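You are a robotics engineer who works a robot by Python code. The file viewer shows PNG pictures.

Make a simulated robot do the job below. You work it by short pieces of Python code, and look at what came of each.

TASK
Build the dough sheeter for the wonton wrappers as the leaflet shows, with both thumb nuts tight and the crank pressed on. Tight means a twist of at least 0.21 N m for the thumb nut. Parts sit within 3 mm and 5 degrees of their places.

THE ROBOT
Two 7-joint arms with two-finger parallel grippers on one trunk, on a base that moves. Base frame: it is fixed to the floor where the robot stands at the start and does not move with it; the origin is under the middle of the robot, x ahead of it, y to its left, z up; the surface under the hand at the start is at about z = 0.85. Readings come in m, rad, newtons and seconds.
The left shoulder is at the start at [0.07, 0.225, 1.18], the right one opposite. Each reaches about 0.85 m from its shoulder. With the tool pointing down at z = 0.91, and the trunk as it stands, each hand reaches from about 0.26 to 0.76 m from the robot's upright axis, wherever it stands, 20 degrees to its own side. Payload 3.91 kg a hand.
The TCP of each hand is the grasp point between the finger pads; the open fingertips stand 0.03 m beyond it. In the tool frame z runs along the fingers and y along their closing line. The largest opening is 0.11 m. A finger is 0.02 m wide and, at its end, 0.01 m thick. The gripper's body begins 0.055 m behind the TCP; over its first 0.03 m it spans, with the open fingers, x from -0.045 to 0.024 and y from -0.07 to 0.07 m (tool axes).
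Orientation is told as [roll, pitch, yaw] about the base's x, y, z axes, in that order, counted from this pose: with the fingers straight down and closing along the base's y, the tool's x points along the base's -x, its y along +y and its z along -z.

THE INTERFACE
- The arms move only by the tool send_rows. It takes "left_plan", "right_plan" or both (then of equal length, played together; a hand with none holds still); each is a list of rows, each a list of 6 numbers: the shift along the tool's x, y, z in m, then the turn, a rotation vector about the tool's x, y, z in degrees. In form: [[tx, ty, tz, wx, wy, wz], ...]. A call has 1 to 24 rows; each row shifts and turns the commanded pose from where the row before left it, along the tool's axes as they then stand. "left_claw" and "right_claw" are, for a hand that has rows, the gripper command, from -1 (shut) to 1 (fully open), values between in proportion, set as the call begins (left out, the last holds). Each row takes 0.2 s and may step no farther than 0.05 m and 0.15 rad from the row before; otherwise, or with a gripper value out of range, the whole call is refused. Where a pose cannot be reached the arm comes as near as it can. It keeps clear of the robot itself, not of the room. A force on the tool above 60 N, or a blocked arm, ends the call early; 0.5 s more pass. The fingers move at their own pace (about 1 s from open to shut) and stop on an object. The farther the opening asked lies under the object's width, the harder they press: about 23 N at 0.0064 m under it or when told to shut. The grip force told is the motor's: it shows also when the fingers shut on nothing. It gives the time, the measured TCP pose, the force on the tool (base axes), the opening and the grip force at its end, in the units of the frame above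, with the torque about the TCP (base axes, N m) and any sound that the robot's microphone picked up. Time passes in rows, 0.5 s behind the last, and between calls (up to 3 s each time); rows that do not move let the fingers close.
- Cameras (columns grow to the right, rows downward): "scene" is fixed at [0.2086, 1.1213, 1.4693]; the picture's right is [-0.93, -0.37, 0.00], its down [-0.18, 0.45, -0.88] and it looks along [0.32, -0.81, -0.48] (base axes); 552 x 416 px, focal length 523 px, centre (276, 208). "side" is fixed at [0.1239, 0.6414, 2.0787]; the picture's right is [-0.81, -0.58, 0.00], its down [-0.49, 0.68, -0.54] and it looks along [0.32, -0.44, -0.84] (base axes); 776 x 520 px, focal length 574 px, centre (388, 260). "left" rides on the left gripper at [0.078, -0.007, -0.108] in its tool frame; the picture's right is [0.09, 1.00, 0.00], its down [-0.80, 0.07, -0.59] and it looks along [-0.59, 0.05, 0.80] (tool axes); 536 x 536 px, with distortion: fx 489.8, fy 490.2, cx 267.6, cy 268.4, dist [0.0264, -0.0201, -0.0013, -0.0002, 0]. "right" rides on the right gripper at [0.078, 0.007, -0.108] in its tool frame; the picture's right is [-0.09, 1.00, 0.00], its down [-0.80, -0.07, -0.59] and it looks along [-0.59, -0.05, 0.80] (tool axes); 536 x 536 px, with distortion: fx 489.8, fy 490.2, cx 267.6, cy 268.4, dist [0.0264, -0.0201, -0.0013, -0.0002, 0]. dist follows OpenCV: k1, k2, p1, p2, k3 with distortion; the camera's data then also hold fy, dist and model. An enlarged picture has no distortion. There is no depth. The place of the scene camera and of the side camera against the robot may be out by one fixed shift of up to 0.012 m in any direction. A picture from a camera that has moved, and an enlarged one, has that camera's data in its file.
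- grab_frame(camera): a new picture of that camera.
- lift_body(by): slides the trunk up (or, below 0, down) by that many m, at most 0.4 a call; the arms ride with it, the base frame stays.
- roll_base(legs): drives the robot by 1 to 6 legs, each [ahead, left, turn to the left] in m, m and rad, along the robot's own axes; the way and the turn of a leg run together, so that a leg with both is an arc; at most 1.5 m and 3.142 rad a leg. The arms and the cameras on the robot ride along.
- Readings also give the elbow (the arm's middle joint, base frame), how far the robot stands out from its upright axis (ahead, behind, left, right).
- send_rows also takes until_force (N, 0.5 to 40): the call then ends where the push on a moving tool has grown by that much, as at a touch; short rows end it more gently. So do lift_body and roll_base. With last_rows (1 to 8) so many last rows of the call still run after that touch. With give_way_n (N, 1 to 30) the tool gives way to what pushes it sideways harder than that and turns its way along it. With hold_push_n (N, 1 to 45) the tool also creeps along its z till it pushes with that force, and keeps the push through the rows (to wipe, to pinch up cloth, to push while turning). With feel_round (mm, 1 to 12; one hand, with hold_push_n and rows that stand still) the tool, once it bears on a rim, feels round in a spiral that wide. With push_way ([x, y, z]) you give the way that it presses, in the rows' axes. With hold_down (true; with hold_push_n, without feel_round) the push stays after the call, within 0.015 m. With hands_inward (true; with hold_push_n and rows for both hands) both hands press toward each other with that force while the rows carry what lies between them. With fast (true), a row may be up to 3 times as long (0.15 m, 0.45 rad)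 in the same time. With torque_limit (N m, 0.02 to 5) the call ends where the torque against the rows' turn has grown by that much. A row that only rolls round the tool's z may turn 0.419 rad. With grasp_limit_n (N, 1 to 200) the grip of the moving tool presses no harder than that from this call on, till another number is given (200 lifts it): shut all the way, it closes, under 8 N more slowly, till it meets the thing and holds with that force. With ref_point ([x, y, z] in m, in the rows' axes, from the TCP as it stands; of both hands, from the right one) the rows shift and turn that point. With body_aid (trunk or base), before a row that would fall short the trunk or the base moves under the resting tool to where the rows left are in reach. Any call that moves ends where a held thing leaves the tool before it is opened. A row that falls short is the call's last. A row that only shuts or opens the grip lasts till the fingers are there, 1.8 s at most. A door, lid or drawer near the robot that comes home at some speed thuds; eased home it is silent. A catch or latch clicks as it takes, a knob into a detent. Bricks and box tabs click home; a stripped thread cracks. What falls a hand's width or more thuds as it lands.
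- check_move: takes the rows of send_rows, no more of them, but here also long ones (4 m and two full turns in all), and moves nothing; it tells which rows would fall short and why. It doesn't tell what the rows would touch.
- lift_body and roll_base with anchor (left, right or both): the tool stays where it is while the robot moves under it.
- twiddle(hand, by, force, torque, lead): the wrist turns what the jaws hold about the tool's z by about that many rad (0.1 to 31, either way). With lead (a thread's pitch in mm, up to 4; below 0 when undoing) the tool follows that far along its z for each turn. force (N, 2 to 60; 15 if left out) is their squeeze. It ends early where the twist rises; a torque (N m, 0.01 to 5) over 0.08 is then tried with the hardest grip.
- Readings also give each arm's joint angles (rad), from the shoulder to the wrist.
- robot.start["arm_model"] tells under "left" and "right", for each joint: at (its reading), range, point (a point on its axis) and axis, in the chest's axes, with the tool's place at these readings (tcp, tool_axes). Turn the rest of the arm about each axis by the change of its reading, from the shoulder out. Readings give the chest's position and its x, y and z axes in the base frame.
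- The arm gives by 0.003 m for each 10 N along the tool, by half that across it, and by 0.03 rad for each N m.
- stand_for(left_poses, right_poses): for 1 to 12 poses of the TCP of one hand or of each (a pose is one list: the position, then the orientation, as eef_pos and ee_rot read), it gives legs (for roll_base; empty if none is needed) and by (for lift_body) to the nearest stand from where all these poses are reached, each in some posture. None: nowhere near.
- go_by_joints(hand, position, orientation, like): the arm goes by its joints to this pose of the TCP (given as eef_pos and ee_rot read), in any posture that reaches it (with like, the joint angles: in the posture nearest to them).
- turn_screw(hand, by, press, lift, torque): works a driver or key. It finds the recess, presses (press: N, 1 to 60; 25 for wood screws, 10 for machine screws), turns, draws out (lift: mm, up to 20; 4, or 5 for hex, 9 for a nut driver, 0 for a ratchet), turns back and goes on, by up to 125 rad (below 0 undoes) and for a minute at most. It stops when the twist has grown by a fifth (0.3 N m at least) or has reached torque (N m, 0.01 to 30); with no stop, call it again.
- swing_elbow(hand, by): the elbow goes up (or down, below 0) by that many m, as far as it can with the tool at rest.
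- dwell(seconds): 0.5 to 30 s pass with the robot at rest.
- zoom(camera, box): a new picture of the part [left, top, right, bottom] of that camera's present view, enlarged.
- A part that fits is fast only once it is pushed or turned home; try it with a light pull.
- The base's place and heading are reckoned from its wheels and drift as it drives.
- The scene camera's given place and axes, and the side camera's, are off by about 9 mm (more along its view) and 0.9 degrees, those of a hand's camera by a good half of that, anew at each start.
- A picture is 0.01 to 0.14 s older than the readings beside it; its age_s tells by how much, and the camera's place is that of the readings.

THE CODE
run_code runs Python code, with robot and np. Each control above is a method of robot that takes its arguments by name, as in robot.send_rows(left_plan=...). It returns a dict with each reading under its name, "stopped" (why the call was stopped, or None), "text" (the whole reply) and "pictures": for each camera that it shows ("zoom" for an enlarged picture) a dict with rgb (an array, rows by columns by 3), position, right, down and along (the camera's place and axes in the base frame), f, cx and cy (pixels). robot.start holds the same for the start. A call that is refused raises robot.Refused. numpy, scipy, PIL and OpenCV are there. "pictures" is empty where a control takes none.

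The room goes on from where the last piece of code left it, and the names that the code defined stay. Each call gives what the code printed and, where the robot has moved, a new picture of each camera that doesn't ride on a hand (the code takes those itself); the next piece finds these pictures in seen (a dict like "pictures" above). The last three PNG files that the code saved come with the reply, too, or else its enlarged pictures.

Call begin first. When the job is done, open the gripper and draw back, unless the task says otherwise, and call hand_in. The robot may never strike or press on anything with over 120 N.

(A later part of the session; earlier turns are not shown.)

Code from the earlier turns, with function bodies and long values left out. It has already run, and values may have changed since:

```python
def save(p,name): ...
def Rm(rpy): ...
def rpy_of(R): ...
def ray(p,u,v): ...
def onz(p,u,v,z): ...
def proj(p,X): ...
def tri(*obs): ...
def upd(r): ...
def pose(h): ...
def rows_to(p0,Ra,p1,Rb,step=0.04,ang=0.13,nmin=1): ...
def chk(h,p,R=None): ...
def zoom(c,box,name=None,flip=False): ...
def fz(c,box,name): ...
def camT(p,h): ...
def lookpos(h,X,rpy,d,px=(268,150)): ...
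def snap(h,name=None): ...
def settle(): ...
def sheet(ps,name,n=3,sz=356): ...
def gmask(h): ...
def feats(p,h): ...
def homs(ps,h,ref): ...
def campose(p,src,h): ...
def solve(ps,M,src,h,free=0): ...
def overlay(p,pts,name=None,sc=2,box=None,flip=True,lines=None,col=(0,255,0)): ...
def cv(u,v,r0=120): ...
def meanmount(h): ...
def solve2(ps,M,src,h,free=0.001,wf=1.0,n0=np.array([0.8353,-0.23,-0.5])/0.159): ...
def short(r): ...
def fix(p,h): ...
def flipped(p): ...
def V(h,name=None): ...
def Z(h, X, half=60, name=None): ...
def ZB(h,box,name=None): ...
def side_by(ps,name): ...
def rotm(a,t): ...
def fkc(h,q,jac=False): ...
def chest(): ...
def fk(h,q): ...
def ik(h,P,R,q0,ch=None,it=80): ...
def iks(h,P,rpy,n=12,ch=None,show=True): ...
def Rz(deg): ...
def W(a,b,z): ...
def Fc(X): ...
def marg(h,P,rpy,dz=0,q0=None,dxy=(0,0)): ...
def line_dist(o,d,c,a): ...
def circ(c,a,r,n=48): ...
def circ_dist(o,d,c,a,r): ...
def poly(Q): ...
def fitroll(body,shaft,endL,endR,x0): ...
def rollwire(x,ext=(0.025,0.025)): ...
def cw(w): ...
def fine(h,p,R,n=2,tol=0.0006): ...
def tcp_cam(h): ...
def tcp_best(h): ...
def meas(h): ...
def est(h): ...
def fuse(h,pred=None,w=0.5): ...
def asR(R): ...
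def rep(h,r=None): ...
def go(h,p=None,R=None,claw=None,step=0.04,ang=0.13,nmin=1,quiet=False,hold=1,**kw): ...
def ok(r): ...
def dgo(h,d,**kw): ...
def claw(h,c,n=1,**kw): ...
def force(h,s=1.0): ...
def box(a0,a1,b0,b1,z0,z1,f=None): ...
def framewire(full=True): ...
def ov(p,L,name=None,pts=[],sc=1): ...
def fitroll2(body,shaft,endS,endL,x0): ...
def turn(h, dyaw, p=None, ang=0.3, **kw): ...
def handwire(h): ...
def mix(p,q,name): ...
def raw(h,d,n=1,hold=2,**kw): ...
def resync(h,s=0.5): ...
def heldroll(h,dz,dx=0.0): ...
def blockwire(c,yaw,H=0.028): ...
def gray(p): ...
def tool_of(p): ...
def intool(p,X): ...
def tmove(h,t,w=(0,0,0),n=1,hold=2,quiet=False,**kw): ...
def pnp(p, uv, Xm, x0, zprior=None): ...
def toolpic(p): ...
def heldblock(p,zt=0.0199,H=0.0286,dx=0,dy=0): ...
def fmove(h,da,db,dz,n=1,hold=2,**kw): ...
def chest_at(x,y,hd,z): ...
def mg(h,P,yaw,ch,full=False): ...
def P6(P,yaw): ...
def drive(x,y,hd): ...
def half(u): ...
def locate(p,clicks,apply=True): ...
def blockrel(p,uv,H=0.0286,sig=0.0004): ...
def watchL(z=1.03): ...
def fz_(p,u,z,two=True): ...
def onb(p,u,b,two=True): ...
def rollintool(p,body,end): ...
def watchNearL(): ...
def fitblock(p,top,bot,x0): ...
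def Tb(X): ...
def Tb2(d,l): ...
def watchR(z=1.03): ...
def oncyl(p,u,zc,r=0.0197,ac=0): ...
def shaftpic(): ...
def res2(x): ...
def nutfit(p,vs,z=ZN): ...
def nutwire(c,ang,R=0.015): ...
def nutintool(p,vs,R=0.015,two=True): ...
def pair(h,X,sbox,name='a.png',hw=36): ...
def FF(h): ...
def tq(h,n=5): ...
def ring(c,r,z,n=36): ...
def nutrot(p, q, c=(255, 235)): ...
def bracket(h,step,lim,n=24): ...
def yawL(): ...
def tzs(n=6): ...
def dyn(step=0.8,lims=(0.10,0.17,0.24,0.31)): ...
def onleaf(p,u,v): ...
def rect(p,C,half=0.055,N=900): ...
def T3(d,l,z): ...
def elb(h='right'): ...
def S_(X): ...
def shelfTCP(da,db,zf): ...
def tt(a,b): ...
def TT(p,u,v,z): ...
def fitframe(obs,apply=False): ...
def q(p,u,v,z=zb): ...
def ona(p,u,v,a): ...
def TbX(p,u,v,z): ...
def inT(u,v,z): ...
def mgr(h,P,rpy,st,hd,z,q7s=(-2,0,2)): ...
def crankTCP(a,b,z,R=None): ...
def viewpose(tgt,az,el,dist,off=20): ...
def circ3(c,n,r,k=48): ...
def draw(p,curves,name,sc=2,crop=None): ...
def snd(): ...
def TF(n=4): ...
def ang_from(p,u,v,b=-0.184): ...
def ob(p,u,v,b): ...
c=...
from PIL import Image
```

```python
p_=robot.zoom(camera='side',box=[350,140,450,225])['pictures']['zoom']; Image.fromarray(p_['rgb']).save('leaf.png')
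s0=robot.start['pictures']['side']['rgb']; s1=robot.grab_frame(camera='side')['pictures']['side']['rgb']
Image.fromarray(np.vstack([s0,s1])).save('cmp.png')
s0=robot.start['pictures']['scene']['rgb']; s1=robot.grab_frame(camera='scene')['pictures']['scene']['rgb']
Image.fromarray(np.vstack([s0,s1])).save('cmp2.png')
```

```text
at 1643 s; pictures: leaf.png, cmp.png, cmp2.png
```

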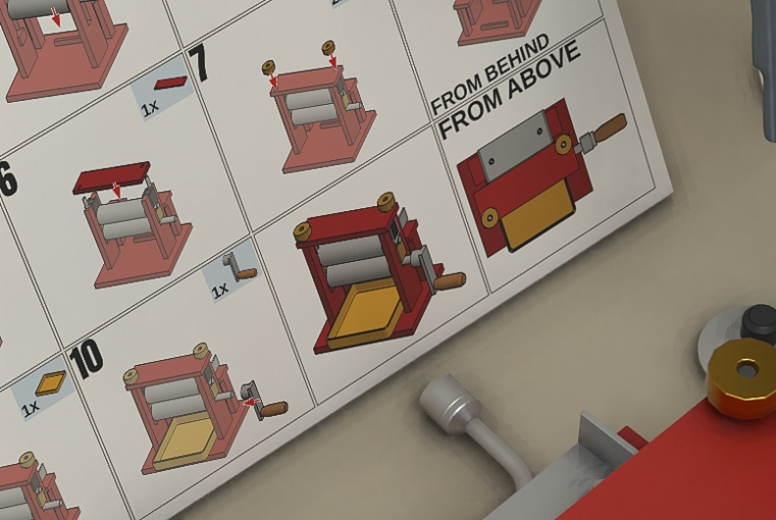

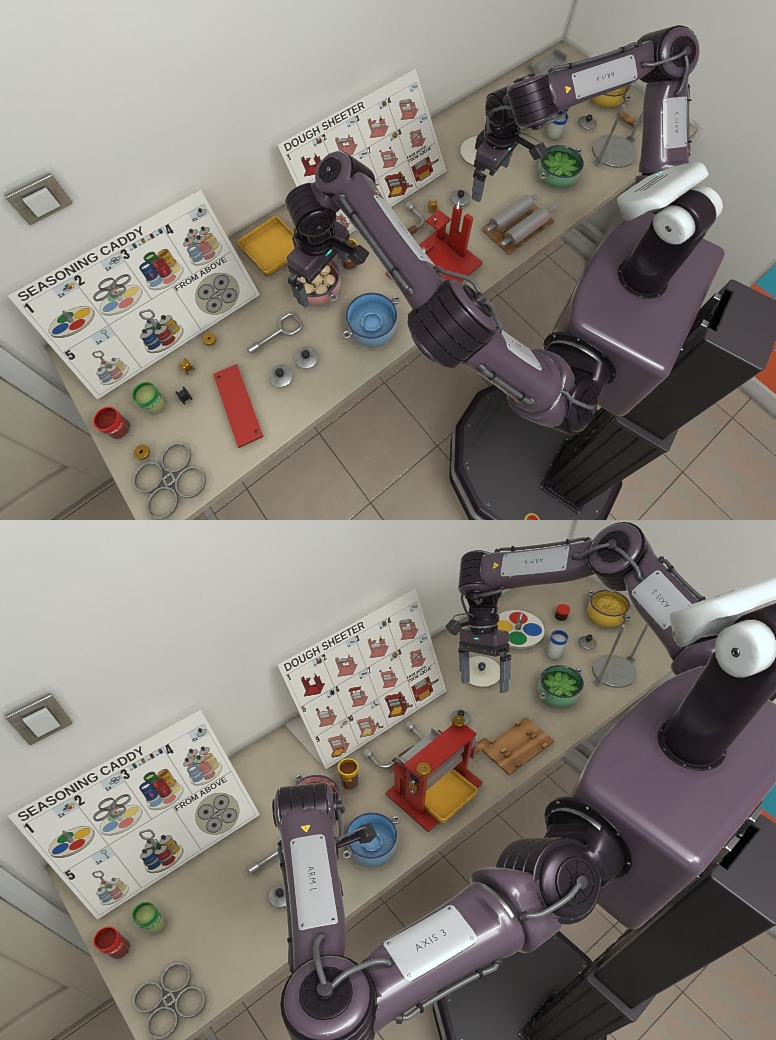

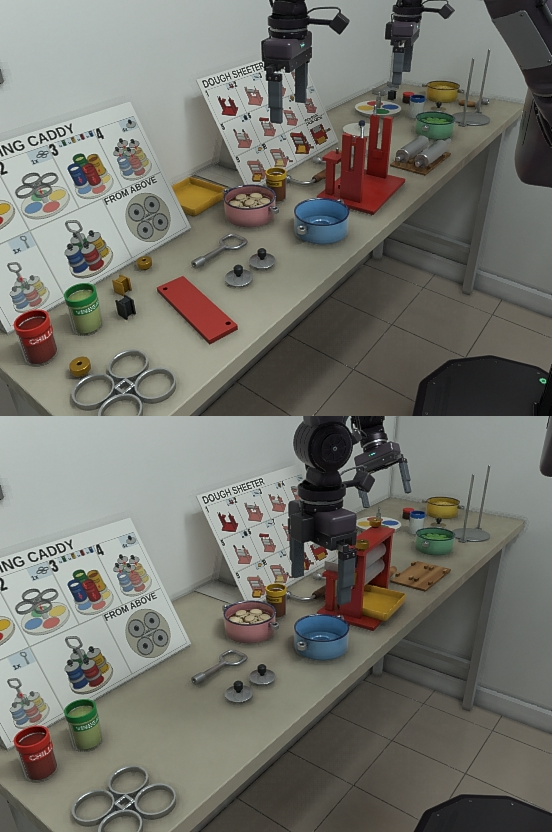

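Request:
hand_in()

```text
Handed in.
```

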